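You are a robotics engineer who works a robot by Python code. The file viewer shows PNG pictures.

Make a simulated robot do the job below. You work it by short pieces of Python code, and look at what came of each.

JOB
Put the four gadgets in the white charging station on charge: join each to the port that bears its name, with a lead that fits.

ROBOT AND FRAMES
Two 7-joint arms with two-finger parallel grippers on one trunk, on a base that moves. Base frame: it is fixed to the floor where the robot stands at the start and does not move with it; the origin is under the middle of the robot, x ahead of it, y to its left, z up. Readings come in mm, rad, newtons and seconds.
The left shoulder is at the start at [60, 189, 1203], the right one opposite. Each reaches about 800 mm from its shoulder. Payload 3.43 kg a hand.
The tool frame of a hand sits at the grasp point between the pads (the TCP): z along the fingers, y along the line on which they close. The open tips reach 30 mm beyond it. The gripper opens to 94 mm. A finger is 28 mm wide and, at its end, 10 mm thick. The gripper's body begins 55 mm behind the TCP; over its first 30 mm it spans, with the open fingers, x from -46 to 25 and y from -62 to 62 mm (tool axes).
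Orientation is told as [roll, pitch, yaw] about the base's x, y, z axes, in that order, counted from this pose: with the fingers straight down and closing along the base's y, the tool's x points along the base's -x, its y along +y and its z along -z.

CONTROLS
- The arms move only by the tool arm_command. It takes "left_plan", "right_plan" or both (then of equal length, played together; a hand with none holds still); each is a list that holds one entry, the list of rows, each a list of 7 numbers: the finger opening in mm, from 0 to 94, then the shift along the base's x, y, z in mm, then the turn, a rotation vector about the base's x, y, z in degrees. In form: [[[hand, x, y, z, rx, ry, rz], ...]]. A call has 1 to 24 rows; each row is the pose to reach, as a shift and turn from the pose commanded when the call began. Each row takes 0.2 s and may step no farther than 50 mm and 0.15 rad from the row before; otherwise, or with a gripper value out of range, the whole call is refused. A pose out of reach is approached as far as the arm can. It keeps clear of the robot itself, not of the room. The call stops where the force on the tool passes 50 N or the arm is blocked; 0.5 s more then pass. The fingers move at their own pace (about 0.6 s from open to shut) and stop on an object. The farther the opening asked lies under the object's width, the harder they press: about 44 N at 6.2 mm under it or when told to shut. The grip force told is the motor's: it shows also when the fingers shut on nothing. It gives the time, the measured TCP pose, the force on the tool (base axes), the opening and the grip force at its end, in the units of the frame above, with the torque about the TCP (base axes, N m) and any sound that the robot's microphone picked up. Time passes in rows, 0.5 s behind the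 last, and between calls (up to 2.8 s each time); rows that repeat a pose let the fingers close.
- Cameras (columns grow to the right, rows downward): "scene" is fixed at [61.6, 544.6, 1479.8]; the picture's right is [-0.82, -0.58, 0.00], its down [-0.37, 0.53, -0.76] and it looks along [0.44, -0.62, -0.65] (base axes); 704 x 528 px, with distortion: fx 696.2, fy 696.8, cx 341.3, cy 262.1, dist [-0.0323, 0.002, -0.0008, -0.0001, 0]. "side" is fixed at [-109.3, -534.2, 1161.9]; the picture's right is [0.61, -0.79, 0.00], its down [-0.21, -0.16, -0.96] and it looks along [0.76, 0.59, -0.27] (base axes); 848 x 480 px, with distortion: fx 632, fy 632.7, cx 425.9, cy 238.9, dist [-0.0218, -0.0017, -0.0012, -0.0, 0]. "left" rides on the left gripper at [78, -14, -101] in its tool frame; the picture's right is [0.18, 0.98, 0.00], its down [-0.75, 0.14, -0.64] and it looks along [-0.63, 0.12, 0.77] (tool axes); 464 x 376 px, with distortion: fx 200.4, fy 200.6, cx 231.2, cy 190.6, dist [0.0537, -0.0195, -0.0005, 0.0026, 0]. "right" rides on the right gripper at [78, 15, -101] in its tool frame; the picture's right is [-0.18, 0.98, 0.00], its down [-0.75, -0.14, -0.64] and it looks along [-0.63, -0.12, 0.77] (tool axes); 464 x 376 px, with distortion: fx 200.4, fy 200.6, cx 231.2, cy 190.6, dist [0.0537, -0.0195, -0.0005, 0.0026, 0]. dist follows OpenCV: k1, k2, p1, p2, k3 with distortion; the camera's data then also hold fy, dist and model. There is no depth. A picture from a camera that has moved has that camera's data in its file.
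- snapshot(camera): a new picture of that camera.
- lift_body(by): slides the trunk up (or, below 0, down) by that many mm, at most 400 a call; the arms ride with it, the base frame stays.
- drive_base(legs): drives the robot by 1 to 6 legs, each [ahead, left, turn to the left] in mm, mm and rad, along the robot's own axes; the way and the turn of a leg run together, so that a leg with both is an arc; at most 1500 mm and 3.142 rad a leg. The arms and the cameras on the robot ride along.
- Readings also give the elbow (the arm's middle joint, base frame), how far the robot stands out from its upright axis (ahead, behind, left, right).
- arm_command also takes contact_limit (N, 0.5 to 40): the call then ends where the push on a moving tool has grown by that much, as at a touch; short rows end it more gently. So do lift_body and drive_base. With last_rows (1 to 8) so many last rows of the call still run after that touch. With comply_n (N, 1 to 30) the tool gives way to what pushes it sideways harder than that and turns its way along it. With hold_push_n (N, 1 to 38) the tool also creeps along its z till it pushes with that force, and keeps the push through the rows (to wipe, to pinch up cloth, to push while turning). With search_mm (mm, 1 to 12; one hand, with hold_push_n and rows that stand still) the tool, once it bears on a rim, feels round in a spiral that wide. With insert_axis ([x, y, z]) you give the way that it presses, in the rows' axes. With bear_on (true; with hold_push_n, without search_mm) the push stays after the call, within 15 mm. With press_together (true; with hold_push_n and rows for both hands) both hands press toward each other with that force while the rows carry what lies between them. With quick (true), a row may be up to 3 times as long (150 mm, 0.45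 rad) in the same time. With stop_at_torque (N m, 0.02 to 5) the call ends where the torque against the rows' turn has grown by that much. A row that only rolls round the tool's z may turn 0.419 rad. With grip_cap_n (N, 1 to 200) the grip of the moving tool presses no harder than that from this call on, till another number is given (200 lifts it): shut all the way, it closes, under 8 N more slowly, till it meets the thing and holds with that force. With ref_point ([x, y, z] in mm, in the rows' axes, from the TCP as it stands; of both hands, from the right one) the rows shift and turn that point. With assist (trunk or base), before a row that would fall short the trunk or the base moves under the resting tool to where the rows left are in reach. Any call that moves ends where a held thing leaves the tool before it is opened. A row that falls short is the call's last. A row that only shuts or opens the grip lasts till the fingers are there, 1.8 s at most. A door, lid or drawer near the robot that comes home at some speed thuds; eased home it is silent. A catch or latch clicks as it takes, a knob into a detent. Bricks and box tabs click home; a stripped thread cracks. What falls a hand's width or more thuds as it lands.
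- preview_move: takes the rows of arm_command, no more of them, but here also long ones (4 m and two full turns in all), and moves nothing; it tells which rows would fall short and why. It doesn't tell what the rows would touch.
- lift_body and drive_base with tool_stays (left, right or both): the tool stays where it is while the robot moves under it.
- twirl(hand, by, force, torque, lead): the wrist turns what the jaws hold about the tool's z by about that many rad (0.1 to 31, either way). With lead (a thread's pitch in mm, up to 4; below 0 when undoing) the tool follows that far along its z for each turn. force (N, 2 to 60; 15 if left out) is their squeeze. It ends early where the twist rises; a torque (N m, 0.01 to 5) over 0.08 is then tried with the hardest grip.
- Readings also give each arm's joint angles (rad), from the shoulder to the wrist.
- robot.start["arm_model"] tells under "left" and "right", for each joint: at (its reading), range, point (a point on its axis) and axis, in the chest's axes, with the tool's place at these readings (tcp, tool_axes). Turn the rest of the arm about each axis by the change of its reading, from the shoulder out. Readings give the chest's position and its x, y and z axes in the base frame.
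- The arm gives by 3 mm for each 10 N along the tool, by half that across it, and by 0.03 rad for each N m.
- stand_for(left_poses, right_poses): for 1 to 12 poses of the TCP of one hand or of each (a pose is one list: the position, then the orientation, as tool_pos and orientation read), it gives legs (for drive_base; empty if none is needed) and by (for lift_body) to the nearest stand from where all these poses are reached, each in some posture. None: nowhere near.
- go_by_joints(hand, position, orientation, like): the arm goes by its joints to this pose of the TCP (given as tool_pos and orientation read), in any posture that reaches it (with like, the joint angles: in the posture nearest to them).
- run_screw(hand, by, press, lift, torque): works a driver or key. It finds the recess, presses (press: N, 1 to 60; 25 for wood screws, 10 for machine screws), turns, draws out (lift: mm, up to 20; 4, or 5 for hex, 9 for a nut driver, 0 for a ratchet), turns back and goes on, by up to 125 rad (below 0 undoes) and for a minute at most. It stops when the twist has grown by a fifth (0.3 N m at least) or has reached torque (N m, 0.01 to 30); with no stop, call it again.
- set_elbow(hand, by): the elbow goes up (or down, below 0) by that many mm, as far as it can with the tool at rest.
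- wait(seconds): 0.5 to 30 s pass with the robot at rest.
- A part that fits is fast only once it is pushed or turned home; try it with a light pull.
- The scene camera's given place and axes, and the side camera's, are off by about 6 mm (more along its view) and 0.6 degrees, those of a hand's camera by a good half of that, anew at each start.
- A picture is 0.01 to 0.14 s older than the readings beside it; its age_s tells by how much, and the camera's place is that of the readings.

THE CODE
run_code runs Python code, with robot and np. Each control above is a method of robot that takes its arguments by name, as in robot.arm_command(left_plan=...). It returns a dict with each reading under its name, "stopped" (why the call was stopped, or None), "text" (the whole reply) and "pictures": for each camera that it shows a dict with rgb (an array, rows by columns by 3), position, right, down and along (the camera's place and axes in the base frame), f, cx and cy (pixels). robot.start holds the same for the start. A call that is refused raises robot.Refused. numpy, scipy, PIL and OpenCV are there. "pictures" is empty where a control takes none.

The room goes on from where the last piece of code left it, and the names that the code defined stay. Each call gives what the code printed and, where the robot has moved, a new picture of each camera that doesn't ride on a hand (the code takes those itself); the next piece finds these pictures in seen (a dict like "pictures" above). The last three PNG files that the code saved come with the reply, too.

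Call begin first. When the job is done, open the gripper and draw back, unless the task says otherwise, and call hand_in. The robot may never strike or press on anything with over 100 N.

Request:
begin()

```text
The code runs in /workdir/runs/start0.
clock: 0.0
left_tool_pos: [466.2, 220.3, 1094.2]
left_orientation: [0.0, 0.0, -0.001]
left_wrist_force: [0.2, 0.0, -0.6]
left_moment: [0.01, 0.0, 0.02]
left_gripper_width: 93.9
left_grasp_force: 0.0
left_joint angles: [0.077, 0.375, 0.279, 1.651, 0.0, 0.834, -0.077]
left_elbow: [244.3, 202.1, 1457.4]
right_tool_pos: [312.8, -155.5, 1081.8]
right_orientation: [0.001, -0.001, 0.0]
right_wrist_force: [0.0, 0.8, 0.6]
right_moment: [-0.02, 0.0, 0.03]
right_gripper_width: 93.7
right_grasp_force: 0.0
right_joint angles: [-0.129, -0.14, 0.55, 2.133, 0.0, 0.599, 0.129]
right_elbow: [133.3, -180.2, 1488.9]
trunk travel left (down, up): [-775.0, 215.0]
robot x, y, heading: [-4.2, -2.6, -0.002]
stands out: [512.0, 230.0, 282.0, 262.0]
chest position: [2.5, 0.7, 1201.9]
chest axes: [[1.0, 0.0, -0.0012], [0.0, 1.0, -0.0002], [0.0012, 0.0002, 1.0]]
at 0 s; pictures: scene, side
```

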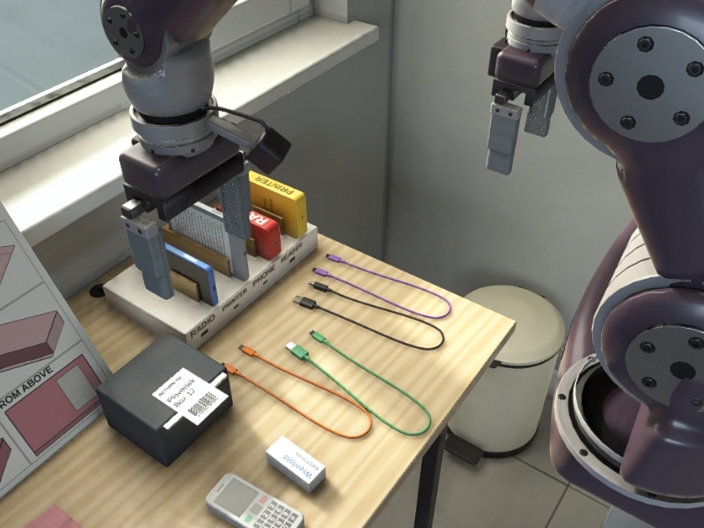

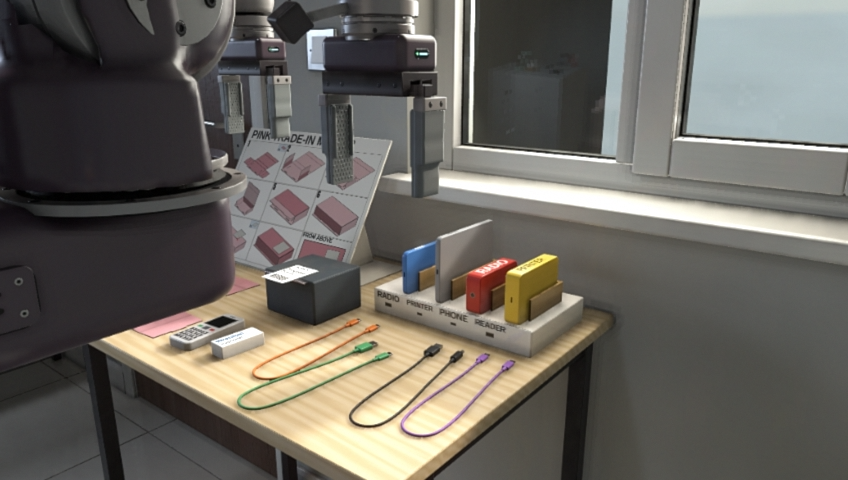

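```python
import cv2, json, time
from PIL import Image
print(robot.start.keys())
print(json.dumps({k:v for k,v in robot.start.items() if k not in ('pictures','text')},default=str))
def save(rgb,name,s=2,box=None):
    im=rgb
    if box is not None:
        im=rgb[box[1]:box[3],box[0]:box[2]]
    im=cv2.resize(im,None,fx=s,fy=s,interpolation=cv2.INTER_CUBIC)
    Image.fromarray(im).save(name)
P={}
for c in ['scene','side','left','right']:
    r=robot.snapshot(camera=c)
    P[c]=r['pictures'][c]
    print(c,{k:v for k,v in P[c].items() if k!='rgb'})
print(r.keys()); print(r['text'])
save(P['left']['rgb'],'l.png');save(P['right']['rgb'],'r.png')
save(P['side']['rgb'],'s.png',4,(340,200,620,440))
```

```text
dict_keys(['stopped', 'text', 'clock', 'left_tool_pos', 'left_orientation', 'left_wrist_force', 'left_moment', 'left_gripper_width', 'left_grasp_force', 'left_joint angles', 'left_elbow', 'right_tool_pos', 'right_orientation', 'right_wrist_force', 'right_moment', 'right_gripper_width', 'right_grasp_force', 'right_joint angles', 'right_elbow', 'trunk travel left (down, up)', 'robot x, y, heading', 'stands out', 'chest position', 'chest axes', 'pictures', 'arm_model'])
{"stopped": null, "clock": 0.0, "left_tool_pos": [466.2, 220.3, 1094.2], "left_orientation": [0.0, 0.0, -0.001], "left_wrist_force": [0.2, 0.0, -0.6], "left_moment": [0.01, 0.0, 0.02], "left_gripper_width": 93.9, "left_grasp_force": 0.0, "left_joint angles": [0.077, 0.375, 0.279, 1.651, 0.0, 0.834, -0.077], "left_elbow": [244.3, 202.1, 1457.4], "right_tool_pos": [312.8, -155.5, 1081.8], "right_orientation": [0.001, -0.001, 0.0], "right_wrist_force": [0.0, 0.8, 0.6], "right_moment": [-0.02, 0.0, 0.03], "right_gripper_width": 93.7, "right_grasp_force": 0.0, "right_joint angles": [-0.129, -0.14, 0.55, 2.133, 0.0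, 0.599, 0.129], "right_elbow": [133.3, -180.2, 1488.9], "trunk travel left (down, up)": [-775.0, 215.0], "robot x, y, heading": [-4.2, -2.6, -0.002], "stands out": [512.0, 230.0, 282.0, 262.0], "chest position": [2.5, 0.7, 1201.9], "chest axes": [[1.0, 0.0, -0.0012], [0.0, 1.0, -0.0002], [0.0012, 0.0002, 1.0]], "arm_model": {"left": {"at": [0.0761, 0.37525, 0.27978, 1.65178, 0.0, 0.83479, -0.0761], "range": [[-2.25147, 2.25147], [-0.31416, 2.70526], [-0.45379, 1.65806], [0.03491, 2.56563], [-2.86234, 2.86234], [-2.00713, 0.95993], [-3.00197, 3.00197]], "point": [[58.7, 188.7, -99.5], [58.5, 188.6, 0.5], [116.4, 193.0, 148.3], [240.1, 202.5, 253.2], [327.3, 209.1, 220.9], [463.4, 219.5, 97.6], [463.5, 219.5, 27.6]], "axis": [[-0.0012, -0.0002, 1.0], [-0.076, 0.9971, 0.0001], [-0.076, 0.9971, 0.0001], [-0.076, 0.9971, 0.0001], [-0.7399, -0.0564, 0.6704], [-0.0759, 0.9971, 0.0001], [-0.0013, -0.0002, 1.0]], "slides": [false, false, false, false, false, false, false], "tcp": [463.7, 219.5, -107.4], "tool_axes": [[-1.0, 0.0001, -0.0013], [0.0001, 1.0, 0.0002], [0.0013, 0.0002, -1.0]]}, "right": {"at": [-0.12898, -0.1398, 0.54943, 2.13262, -0.00017, 0.59917, 0.12915], "range": [[-2.25147, 2.25147], [-0.31416, 2.70526], [-0.45379, 1.65806], [0.03491, 2.56563], [-2.86234, 2.86234], [-2.00713, 0.95993], [-3.00197, 3.00197]], "point": [[58.7, -189.0, -99.6], [58.5, -189.0, 0.4], [36.4, -191.9, 157.6], [130.5, -179.7, 289.6], [207.4, -169.7, 237.8], [310.4, -156.3, 86.0], [310.5, -156.3, 16.0]], "axis": [[0.0012, 0.0002, -1.0], [-0.1286, 0.9917, 0.0], [-0.1286, 0.9917, 0.0], [-0.1286, 0.9917, 0.0], [0.5604, 0.0727, -0.825], [-0.1288, 0.9917, -0.0001], [0.0014, 0.0001, -1.0]], "slides": [false, false, false, false, false, false, false], "tcp": [310.7, -156.3, -119.0], "tool_axes":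 [[-1.0, 0.0, -0.0014], [0.0, 1.0, 0.0001], [0.0014, 0.0001, -1.0]]}}}
scene {'position': array([  61.6,  544.6, 1479.8]), 'right': array([-0.8164, -0.5775,  0.    ]), 'down': array([-0.3725,  0.5265, -0.7642]), 'along': array([ 0.4413, -0.6239, -0.645 ]), 'f': 696.2, 'cx': 341.3, 'cy': 262.1, 'fy': 696.8, 'dist': array([-0.0323,  0.002 , -0.0008, -0.0001,  0.    ]), 'model': 'radial', 'age_s': 0.021}
side {'position': array([-109.3, -534.2, 1161.9]), 'right': array([ 0.6101, -0.7923,  0.    ]), 'down': array([-0.2116, -0.163 , -0.9637]), 'along': array([ 0.7635,  0.5879, -0.2671]), 'f': 632.0, 'cx': 425.9, 'cy': 238.9, 'fy': 632.7, 'dist': array([-0.0218, -0.0017, -0.0012, -0.    ,  0.    ]), 'model': 'radial', 'age_s': 0.053}
left {'position': array([ 389.3,  206.2, 1194.7]), 'right': array([-1.843e-01,  9.828e-01,  4.000e-04]), 'down': array([0.7545, 0.1413, 0.6409]), 'along': array([ 0.6298,  0.1184, -0.7677]), 'f': 200.4, 'cx': 231.2, 'cy': 190.6, 'fy': 200.6, 'dist': array([ 0.0537, -0.0195, -0.0005,  0.0026,  0.    ]), 'model': 'radial', 'age_s': 0.044}
right {'position': array([ 237. , -141.9, 1183. ]), 'right': array([1.842e-01, 9.829e-01, 5.000e-04]), 'down': array([ 0.7545, -0.1418,  0.6408]), 'along': array([ 0.63  , -0.1177, -0.7677]), 'f': 200.4, 'cx': 231.2, 'cy': 190.6, 'fy': 200.6, 'dist': array([ 0.0537, -0.0195, -0.0005,  0.0026,  0.    ]), 'model': 'radial', 'age_s': 0.024}
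dict_keys(['stopped', 'text', 'taken', 'pictures'])
taken
at 0 s; pictures: l.png, r.png, s.png
```

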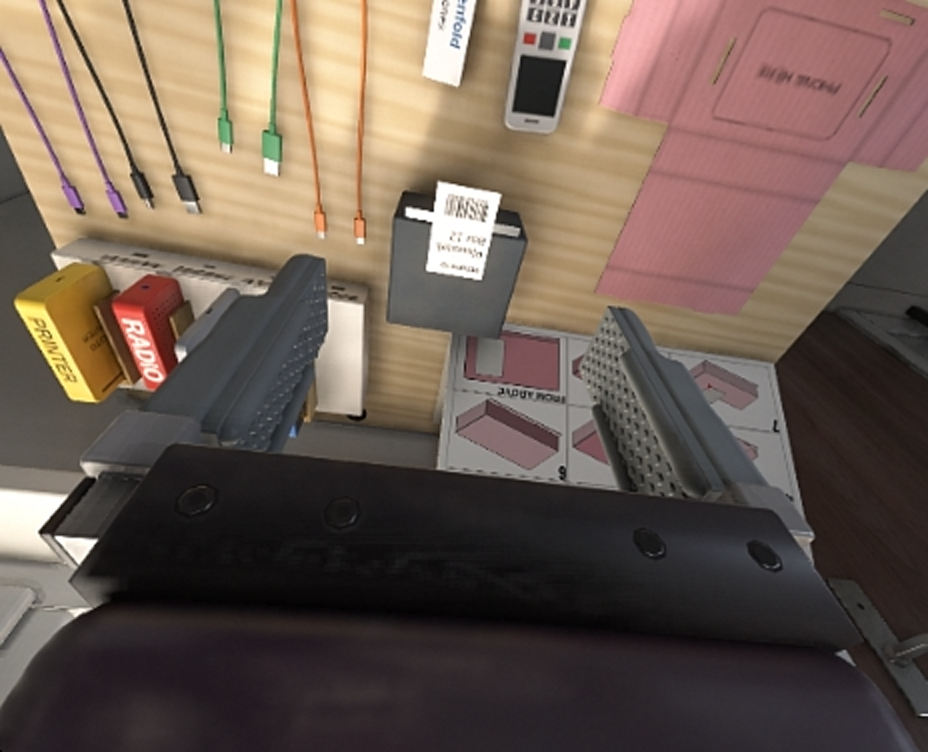

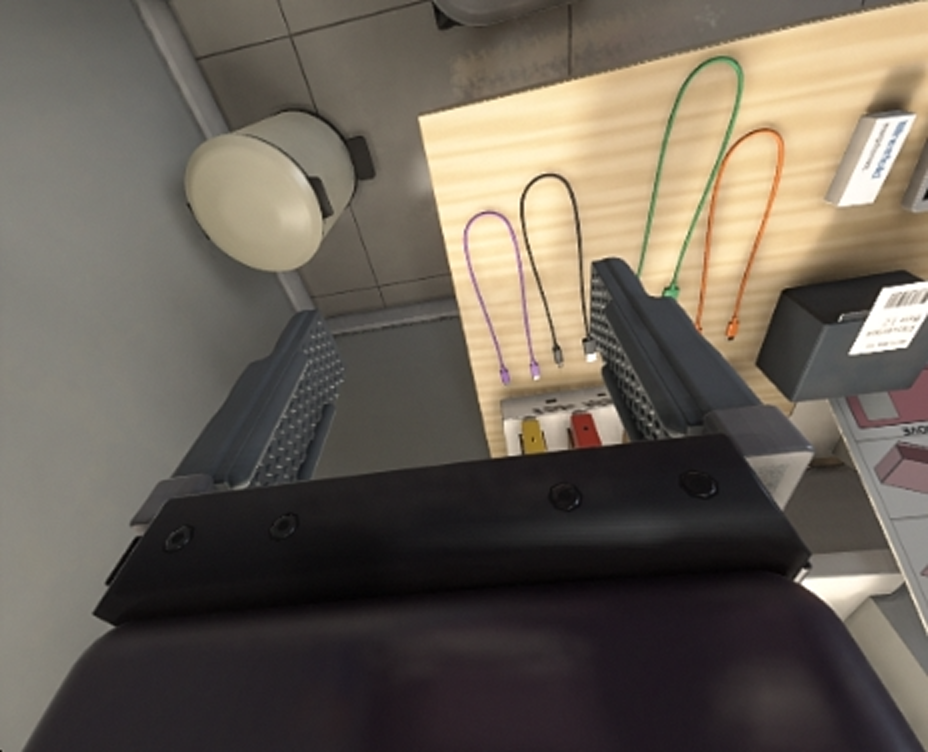

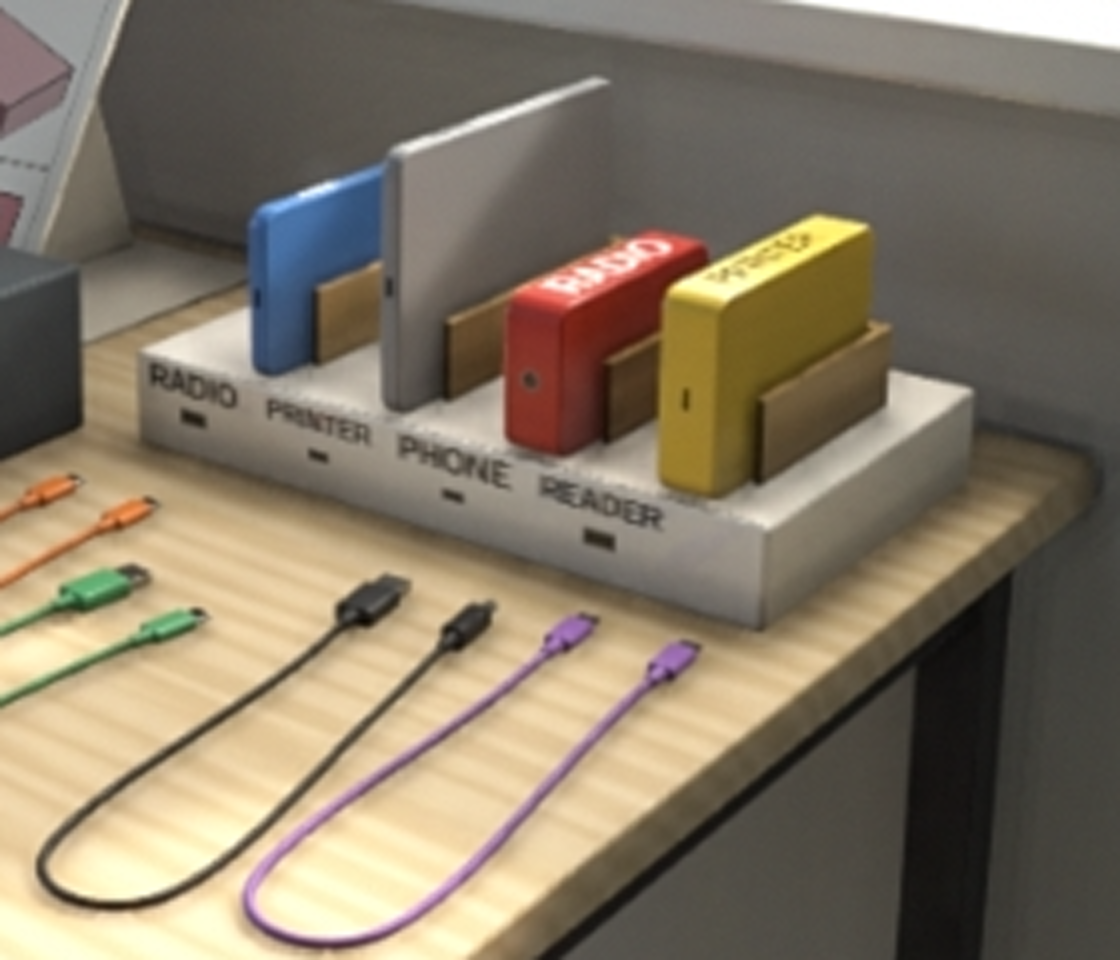

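```python
from scipy.spatial.transform import Rotation as Rot
np.set_printoptions(precision=2,suppress=True,linewidth=160)
def K(c): return np.array([[c['f'],0,c['cx']],[0,c['fy'],c['cy']],[0,0,1.]])
def RC(c):
    M=np.array([c['right'],c['down'],c['along']]).T
    u,s,vt=np.linalg.svd(M); return u@vt
def ray(c,uv):
    p=cv2.undistortPoints(np.array([[uv]],float),K(c),np.array(c['dist'],float))[0,0]
    d=RC(c)@np.array([p[0],p[1],1.]); return np.array(c['position'],float),d/np.linalg.norm(d)
def proj(c,X):
    X=np.atleast_2d(np.array(X,float)); Y=(X-c['position'])@RC(c)
    uv,_=cv2.projectPoints(Y,np.zeros(3),np.zeros(3),K(c),np.array(c['dist'],float)); return uv[:,0].squeeze()
def onz(c,uv,z):
    o,d=ray(c,uv); return o+d*(z-o[2])/d[2]
def onplane(c,uv,p,n):
    o,d=ray(c,uv); return o+d*np.dot(np.array(p)-o,n)/np.dot(d,n)
def tri(obs):
    A=np.zeros((3,3));b=np.zeros(3)
    for c,uv in obs:
        o,d=ray(c,uv);M=np.eye(3)-np.outer(d,d);A+=M;b+=M@o
    X=np.linalg.solve(A,b)
    return X,[np.round(proj(c,X)-uv,1).tolist() for c,uv in obs]
S=P['side'];C=P['scene'];L=P['left'];R_=P['right']
def sd(u,v): return (340+u/4,200+v/4)
print('purple tip R',tri([(S,sd(690,650)),(C,(328,256)),(L,(80/2,211/2)),(R_,(507/2,383/2))]))
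print('greenA tip',tri([(S,sd(140,575)),(C,(288,344)),(L,(272/2,172/2))]))
print('orange L',tri([(S,sd(76,481)),(C,(224,366)),(L,(361/2,243/2))]))
print('station top front right',tri([(S,sd(765,528)),(C,(317,228)),(L,(51/2,253/2)),(R_,(501/2,401/2))]))
print('station top front left',tri([(S,sd(141,353)),(C,(186,331)),(L,(366/2,290/2))]))
print('table corner',tri([(C,(516,321)),(R_,(419/2,116/2))]))
save(C['rgb'],'c.png',4,(80,150,380,400))
```

```text
purple tip R (array([ 587.03, -147.33,  767.28]), [[-0.3, 0.5], [-4.9, -3.5], [-1.3, -2.9], [-0.4, -1.5]])
greenA tip (array([514.86,  42.3 , 766.36]), [[-1.2, 1.5], [-3.9, -1.9], [-1.6, -2.3]])
orange L (array([565.52, 124.24, 764.86]), [[-2.0, 1.7], [-6.6, -3.0], [-2.3, -3.2]])
station top front right (array([ 611.55, -158.9 ,  801.16]), [[-1.7, 4.4], [-2.3, -1.2], [-0.9, -6.6], [0.4, 5.3]])
station top front left (array([611.18, 133.98, 804.03]), [[-4.0, 1.5], [-2.0, 2.1], [-4.1, 2.0]])
table corner (array([ 274.73, -189.98,  759.5 ]), [[-3.8, -1.3], [-1.4, -3.8]])
at 0 s; pictures: c.png
```

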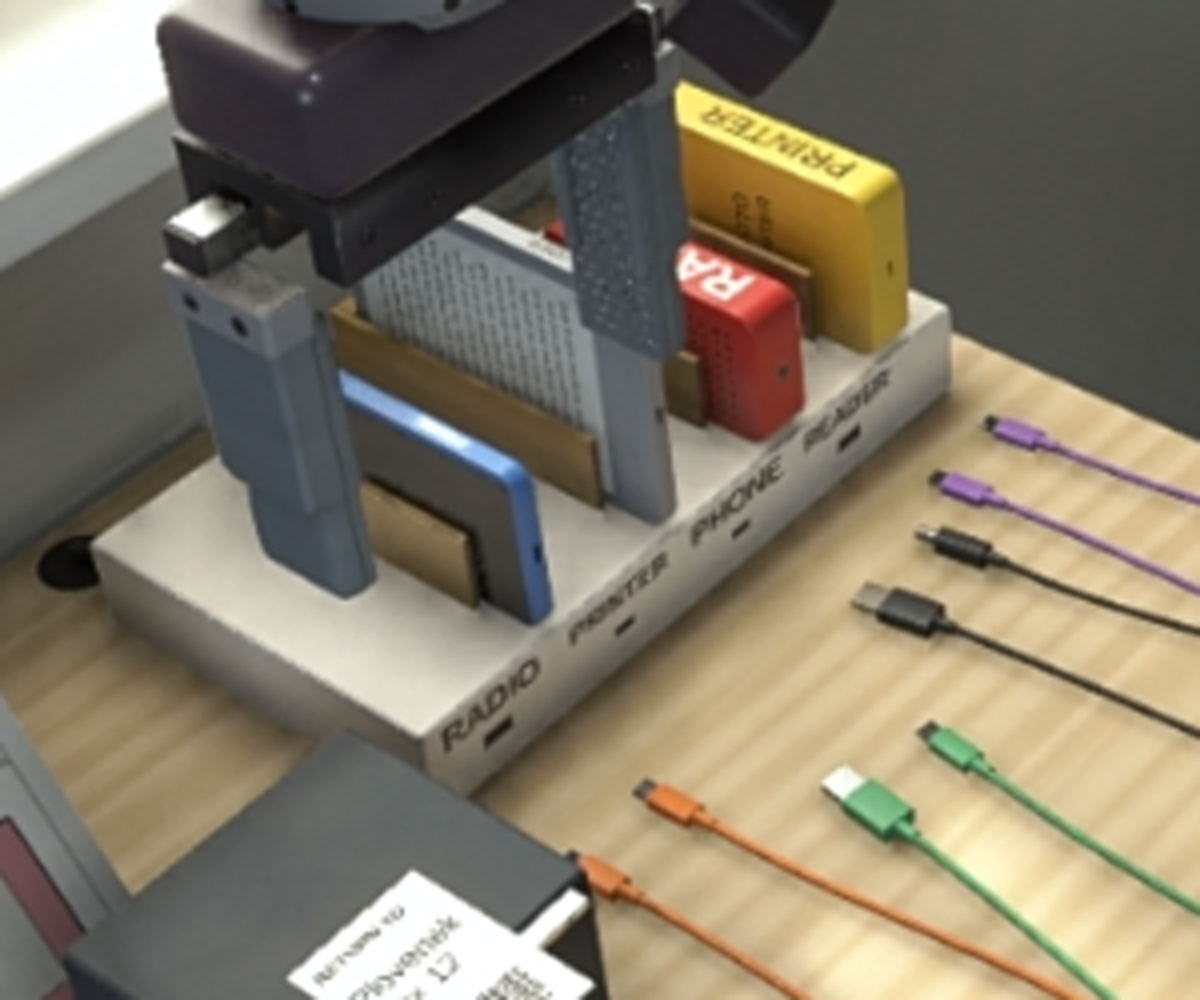

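```python
R0=np.diag([-1.,1,-1])
def o2R(o): return Rot.from_euler('xyz',o).as_matrix()@R0
def R2o(R): return Rot.from_matrix(R@R0.T).as_euler('xyz')
def Rx(a): return Rot.from_euler('x',a,degrees=True).as_matrix()
def Ry(a): return Rot.from_euler('y',a,degrees=True).as_matrix()
def Rz(a): return Rot.from_euler('z',a,degrees=True).as_matrix()
def tilt(th,yaw=0,roll=0): return Rz(yaw)@Rx(roll)@Ry(-th)@R0
ST=dict(robot.start); GR={'left':94,'right':94}
def upd(r):
    for k,v in r.items():
        if k not in('pictures',): ST[k]=v
    return r
def pose(h): return np.array(ST[h+'_tool_pos'],float),o2R(ST[h+'_orientation'])
def rep(h):
    p,R=pose(h)
    print(h,'p',p,'o',np.degrees(ST[h+'_orientation']),'F',ST[h+'_wrist_force'],'M',ST[h+'_moment'],'w',ST[h+'_gripper_width'],'g',ST[h+'_grasp_force'],'stop',ST['stopped'],'t',ST['clock'])
def mkrows(dp,rv,g,step=40,astep=7.5,n=None):
    if n is None: n=max(1,int(np.ceil(max(np.linalg.norm(dp)/step,np.linalg.norm(rv)/astep))))
    return [[float(g)]+list(map(float,np.array(dp)*(i+1)/n))+list(map(float,np.array(rv)*(i+1)/n)) for i in range(n)]
def delta(h,p,R):
    p0,R0_=pose(h)
    dp=np.zeros(3) if p is None else np.array(p,float)-p0
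    rv=np.zeros(3) if R is None else Rot.from_matrix(R@R0_.T).as_rotvec(degrees=True)
    return dp,rv
def cmd(h,rows,**kw):
    r=robot.arm_command(**{h+'_plan':[rows]},**kw); GR[h]=rows[-1][0]; return upd(r)
def rel(h,dp=(0,0,0),rv=(0,0,0),g=None,step=40,astep=7.5,quiet=False,hold=0,**kw):
    g=GR[h] if g is None else g
    dp=np.array(dp,float);rv=np.array(rv,float)
    n=max(1,int(np.ceil(max(np.linalg.norm(dp)/step,np.linalg.norm(rv)/astep))))
    k=int(np.ceil((n+hold)/24))
    for i in range(k):
        rows=mkrows(dp/k,rv/k,g,step,astep)
        if i==k-1: rows=(rows+[rows[-1]]*hold)[:24]
        r=cmd(h,rows,**kw)
        if r['stopped']: break
    if not quiet or r['stopped']: rep(h)
    return r
def go(h,p=None,R=None,g=None,**kw):
    dp,rv=delta(h,p,R); return rel(h,dp,rv,g,**kw)
def prev(h,p=None,R=None):
    dp,rv=delta(h,p,R); n=max(1,int(np.ceil(max(np.linalg.norm(dp)/40,np.linalg.norm(rv)/7.5)))); n=min(n,24)
    r=robot.preview_move(**{h+'_plan':[mkrows(dp,rv,GR[h],n=n)]}); print(r['text']); return r
def snap(c):
    pic=robot.snapshot(camera=c)['pictures'][c]
    if c in('left','right'): pic['pose']=pose(c)
    return pic
print(tilt(30))
prev('right',[480,-80,900],tilt(20))
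print('phone',tri([(S,sd(258,298)),(C,(80+539/4,150+553/4))]))
print('reader',tri([(S,sd(389,287)),(C,(80+661/4,150+415/4))]))
print('radio',tri([(S,sd(531,380)),(C,(80+784/4,150+373/4))]))
print('printer',tri([(S,sd(686,400)),(C,(80+890/4,150+269/4))]))
for n,a,b in [('RADIO',(193,418),(499,732)),('PRINTER',(318,456),(625,627)),('PHONE',(453,495),(741,529)),('READER',(599,540),(850,438))]:
    print(n,tri([(S,sd(*a)),(C,(80+b[0]/4,150+b[1]/4))]))
```

```text
[[-0.87  0.    0.5 ]
 [ 0.    1.    0.  ]
 [-0.5   0.   -0.87]]
every row is in reach
phone (array([613.07,  67.5 , 840.34]), [[-1.6, 2.0], [-0.9, -2.8]])
reader (array([612.18,   2.76, 858.35]), [[-1.5, 2.1], [-0.8, -2.6]])
radio (array([611.11, -61.95, 836.06]), [[-1.7, 2.4], [-0.8, -2.7]])
printer (array([ 610.7 , -126.8 ,  844.22]), [[-1.5, 2.1], [-0.6, -2.2]])
RADIO (array([610.52, 100.75, 782.63]), [[-1.8, 2.1], [-1.1, -3.0]])
PRINTER (array([609.97,  35.73, 782.55]), [[-1.8, 2.2], [-1.0, -2.8]])
PHONE (array([609.47, -29.1 , 783.16]), [[-1.8, 2.3], [-0.9, -2.7]])
READER (array([608.51, -94.33, 783.3 ]), [[-1.7, 2.2], [-0.7, -2.4]])
at 0 s; pictures: scene, side
```

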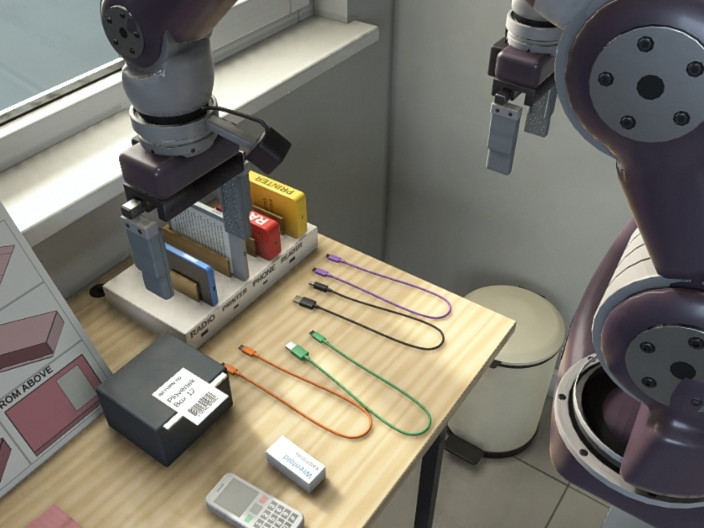

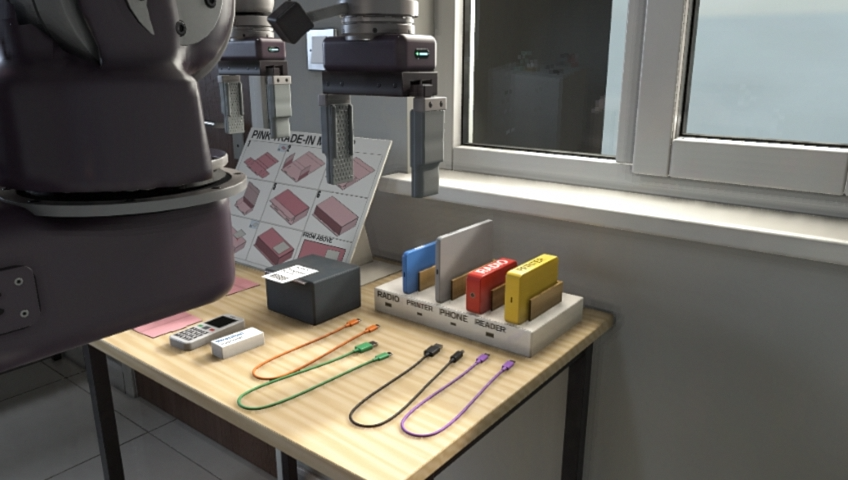

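```python
go('right',[500,-80,900],tilt(25))
a=snap('right'); save(a['rgb'],'r1.png',2.5)
go('right',[560,-80,830],tilt(30))
b=snap('right'); save(b['rgb'],'r2.png',2.5)
print(ST['right_joint angles'],ST['chest position'])
V={'a':a,'b':b}
```

```text
right p [499.3 -78.5 900.9] o [ -0.4  -24.64   0.06] F [0.5, -0.9, 0.3] M [-0.03, -0.04, 0.03] w 93.7 g 0.0 stop None t 1.9
right p [559.9 -82.5 829.4] o [  0.4  -30.42  -0.17] F [-0.6, 0.0, 0.3] M [0.02, 0.0, -0.01] w 93.7 g 0.1 stop None t 3.6
[-0.258, 0.735, 1.377, 0.421, -0.949, 0.155, 1.169] [1.4, 0.4, 1203.0]
at 4 s; pictures: scene, side, r1.png, r2.png
```

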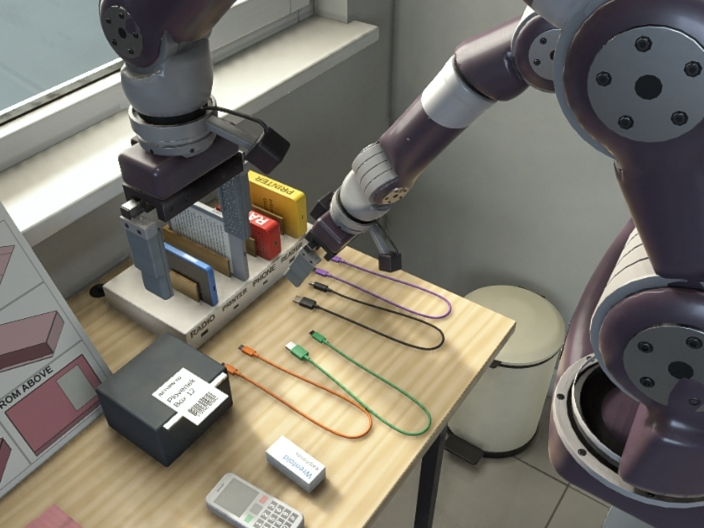

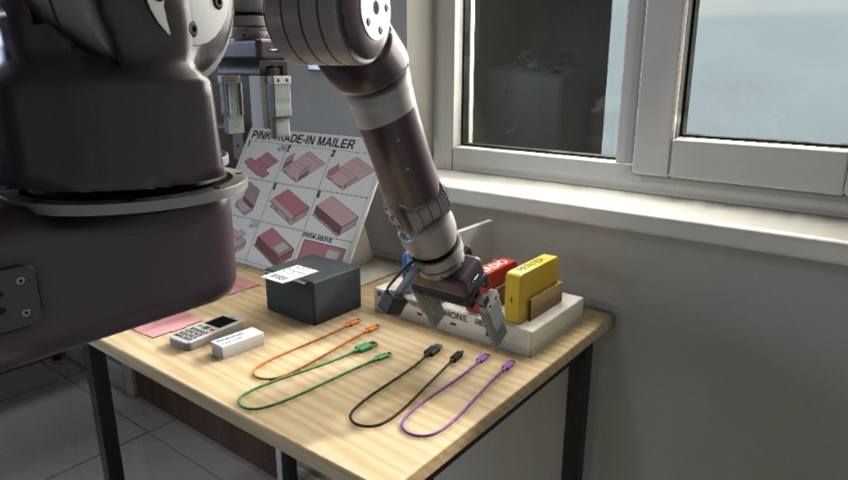

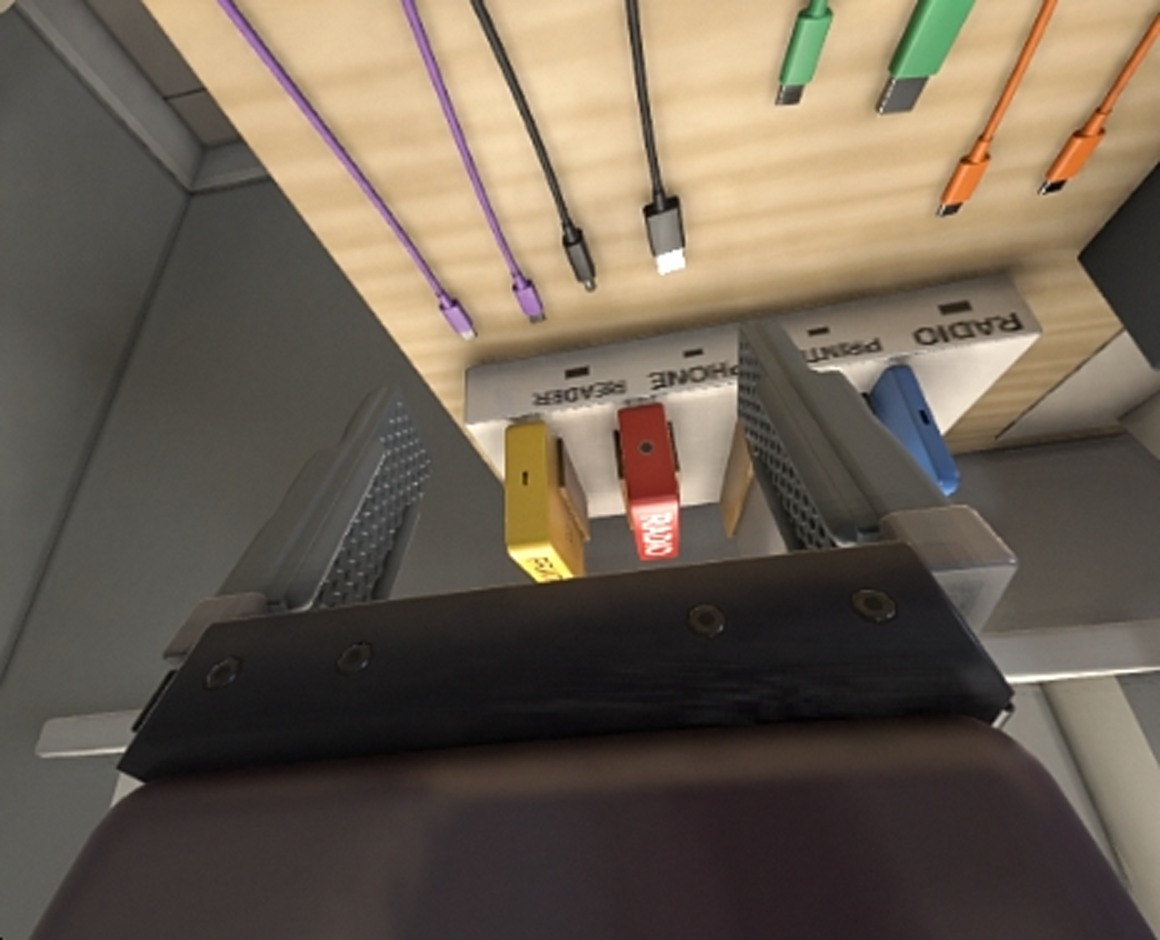

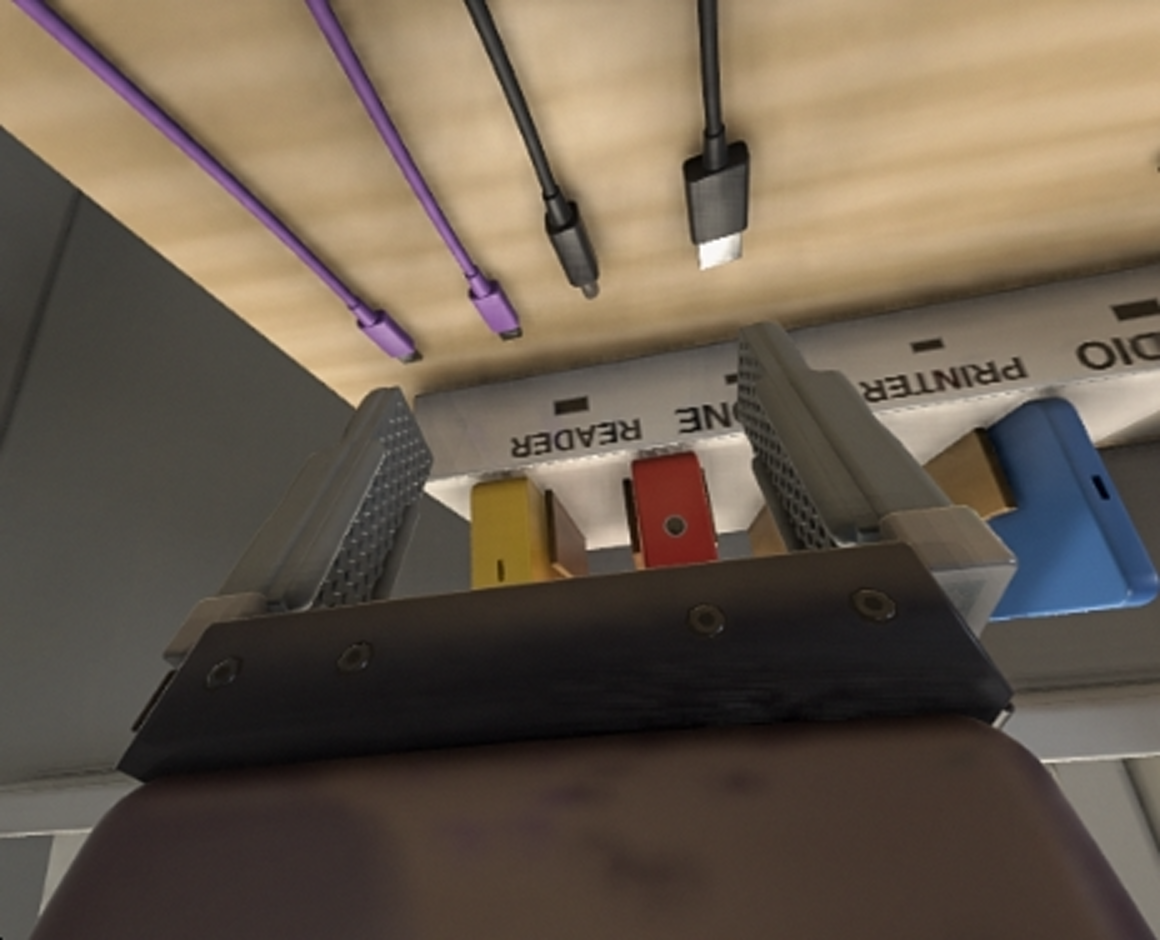

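```python
go('right',[520,-80,880],tilt(30))
r=upd(robot.lift_body(by=-100,tool_stays='both')); print(r['text'])
def snapn(c,n=4):
    ps=[snap(c) for i in range(n)]
    p=ps[-1]; p['rgb']=np.mean([q['rgb'].astype(float) for q in ps],0).round().astype(np.uint8); return p
def upright(p,name,s=2.5):
    save(np.ascontiguousarray(p['rgb'][::-1,::-1]),name,s)
```

```text
right p [516.8 -79.8 879.7] o [  0.   -29.91  -0.06] F [0.3, 0.1, -0.5] M [-0.01, 0.0, -0.05] w 93.7 g 0.0 stop None t 5.0
clock: 6.5
left_tool_pos: [466.3, 219.7, 1094.2]
left_orientation: [0.0, 0.0, -0.001]
left_wrist_force: [0.0, -0.4, 0.8]
left_moment: [-0.01, 0.0, 0.04]
left_gripper_width: 93.9
left_grasp_force: 0.0
left_joint angles: [0.077, 0.283, 0.326, 1.571, 0.0, 0.963, -0.077]
left_elbow: [222.0, 201.1, 1426.6]
left hand out of reach, approached as far as the arm can: row 1
right_tool_pos: [516.4, -79.4, 879.7]
right_orientation: [0.0, -0.522, -0.001]
right_wrist_force: [-0.4, 1.0, -0.5]
right_moment: [-0.01, 0.0, 0.0]
right_gripper_width: 93.7
right_grasp_force: 0.1
right_joint angles: [-0.298, 0.222, 1.494, 0.819, -0.958, 0.182, 1.211]
right_elbow: [239.3, -133.8, 1262.8]
trunk travel left (down, up): [-730.0, 260.0]
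robot x, y, heading: [-4.2, -2.6, -0.002]
stands out: [545.0, 230.0, 282.0, 270.0]
chest position: [0.9, 1.3, 1162.6]
chest axes: [[1.0, 0.0, -0.0017], [0.0, 1.0, -0.0004], [0.0017, 0.0004, 1.0]]
at 6 s; pictures: scene, side
```

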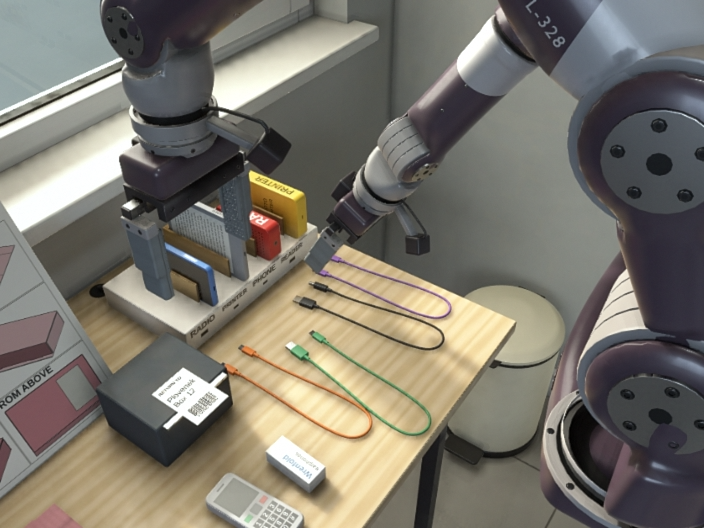

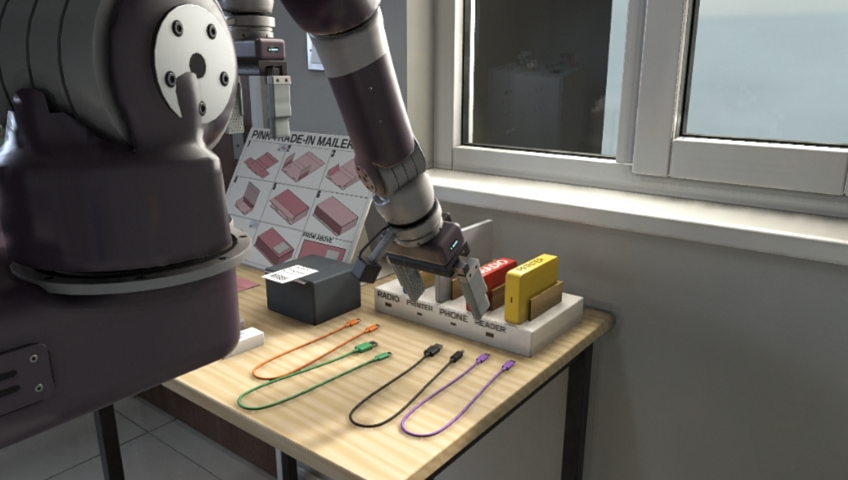

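```python
V={}
for i,(y,z) in enumerate([(-115,812),(-50,812),(15,812),(70,815)]):
    go('right',[570,y,z],tilt(38),step=30)
    V['low%d'%i]=snapn('right')
def crop(p,X,half=30,s=8,gam=1.0,flip=True):
    u,v=proj(p,X); M=np.array([[s,0,-s*(u-half)],[0,s,-s*(v-half)]])
    im=cv2.warpAffine(p['rgb'],M,(int(2*half*s),int(2*half*s)),flags=cv2.INTER_CUBIC)
    im=(255*(im/255.)**gam).astype(np.uint8)
    return np.ascontiguousarray(im[::-1,::-1]) if flip else im
Image.fromarray(np.vstack([np.hstack([cv2.resize(V['low%d'%i]['rgb'][::-1,::-1][120:],None,fx=1.7,fy=1.7,interpolation=cv2.INTER_CUBIC) for i in j]) for j in [(3,2),(1,0)]])).save('a.png')
PT={'RADIO':[610.5,100.7,782.6],'PRINTER':[610,35.7,782.6],'PHONE':[609.5,-29.1,783],'READER':[608.5,-94.3,783.3]}
Image.fromarray(np.hstack([crop(V['low%d'%i],PT[n],22,8,0.55) for i,n in [(3,'RADIO'),(2,'PRINTER'),(1,'PHONE'),(0,'READER')]])).save('b.png')
```

```text
right p [ 570.6 -115.3  810.6] o [ -0.06 -37.47  -0.06] F [0.5, 0.6, -0.5] M [0.02, -0.01, 0.01] w 93.7 g 0.0 stop None t 7.8
right p [570.4 -49.9 813. ] o [ -0.4  -38.27   0.29] F [0.3, -0.6, 0.5] M [0.03, -0.03, 0.01] w 93.7 g 0.1 stop None t 8.8
right p [570.7  14.3 811.9] o [  0.17 -37.99   0.34] F [0.4, -0.2, 0.1] M [0.0, 0.0, -0.02] w 93.7 g 0.0 stop None t 10.1
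right p [569.5  70.4 816.2] o [  0.11 -38.27  -0.4 ] F [0.0, -0.1, 0.0] M [0.0, -0.01, -0.01] w 93.7 g 0.0 stop None t 11.8
at 12 s; pictures: scene, side, a.png, b.png
```

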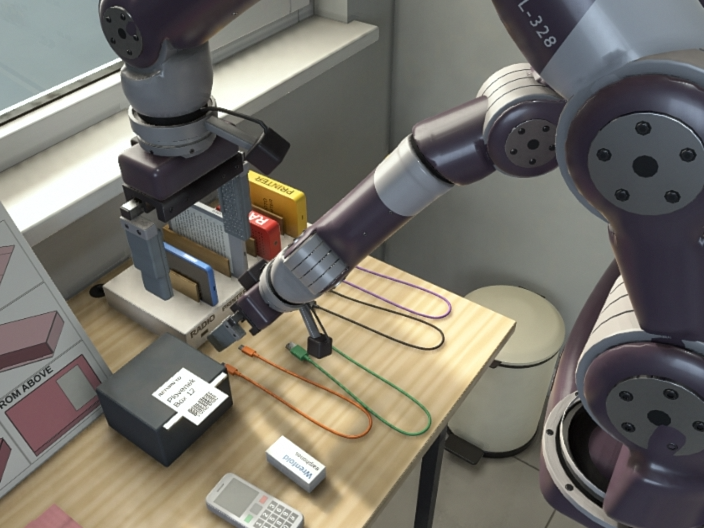

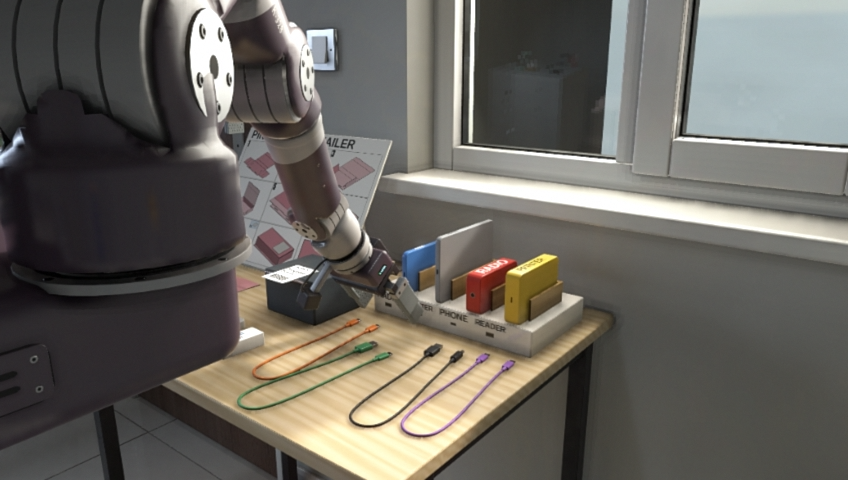

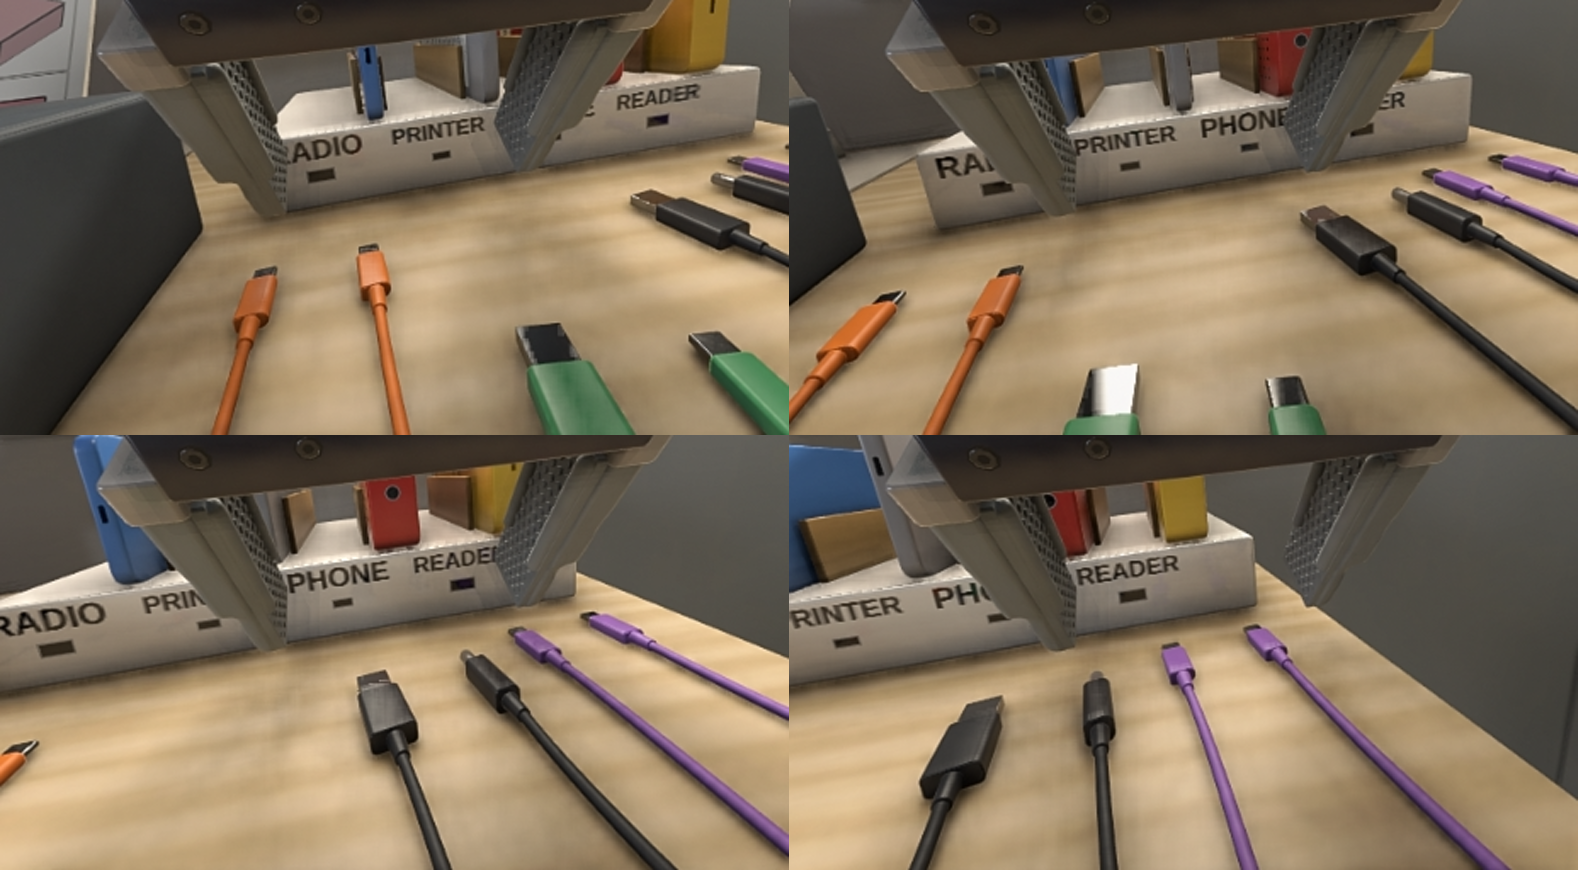

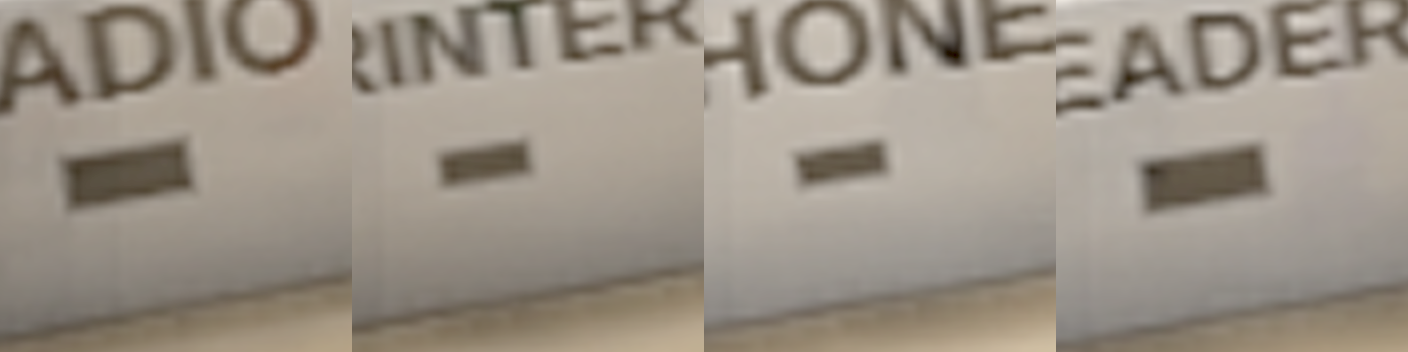

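```python
go('right',[545,20,865],tilt(30))
views=[([545,20,865],(30,0,0)),([545,-30,865],(25,25,0)),([545,-130,860],(25,30,0)),([540,-100,860],(30,5,25)),([545,-60,860],(15,0,0)),([540,-20,865],(25,-25,0)),([535,20,875],(30,-5,-25)),([480,-20,880],(40,0,0)),([500,-50,920],(10,0,0)),([550,-110,855],(40,0,0))]
for i,(p,o) in enumerate(views):
    go('right',p,tilt(*o),step=30,astep=6)
    V['c%d'%i]=snapn('right',3)
ims=[V['c%d'%i]['rgb'][::-1,::-1] for i in range(10)]
Image.fromarray(np.vstack([np.hstack(ims[0:4]),np.hstack(ims[4:8]),np.hstack(ims[8:]+[ims[0]*0]*2)])).save('a.png')
```

```text
right p [545.9  18.9 864.6] o [  0.29 -30.48   0.17] F [0.0, 0.0, 0.5] M [0.03, 0.0, -0.01] w 93.7 g 0.2 stop None t 12.7
right p [544.2  21.5 865.7] o [ -0.17 -29.79  -0.23] F [0.1, 0.0, 0.1] M [0.0, -0.01, -0.04] w 93.7 g 0.0 stop None t 13.2
right p [545.2 -30.2 861.6] o [  0.23 -24.69  25.15] F [0.3, 0.9, 0.3] M [0.0, -0.01, 0.0] w 93.7 g 0.0 stop None t 14.7
right p [ 546.1 -132.1  859.2] o [ -0.29 -24.87  29.74] F [-0.3, -1.1, 0.2] M [-0.03, 0.02, 0.0] w 93.7 g 0.1 stop None t 16.1
right p [538.1 -99.9 862.7] o [ 28.13 -27.33  -8.54] F [-0.3, 0.7, -0.9] M [0.02, 0.02, 0.01] w 93.7 g 0.2 stop None t 18.6
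right p [543.2 -72.1 861.7] o [  9.34 -19.6   -2.06] F [-0.4, 0.3, -0.5] M [0.03, 0.01, 0.01] w 93.7 g 0.0 stop None t 19.7
right p [537.9 -20.4 866.2] o [ -0.29 -24.81 -24.87] F [0.3, -0.5, 0.2] M [0.03, -0.01, 0.0] w 93.7 g 0.1 stop None t 21.8
right p [537.7  20.7 873.3] o [-27.85 -27.04   8.65] F [0.1, 0.5, 0.3] M [-0.03, 0.02, -0.02] w 93.7 g 0.1 stop None t 23.4
right p [480.5 -19.9 879.6] o [ -0.57 -39.88   0.06] F [-0.1, -0.7, -0.3] M [0.01, -0.01, -0.02] w 93.7 g 0.1 stop None t 25.0
right p [497.6 -51.8 921.3] o [  0.23 -10.14  -0.17] F [-0.2, 1.0, 0.3] M [0.03, -0.02, -0.04] w 93.7 g 0.1 stop None t 27.4
right p [ 549.1 -110.9  852.9] o [  0.   -39.65   0.06] F [-1.3, 0.2, 0.2] M [0.01, -0.01, 0.01] w 93.7 g 0.0 stop None t 29.2
at 29 s; pictures: scene, side, a.png
```

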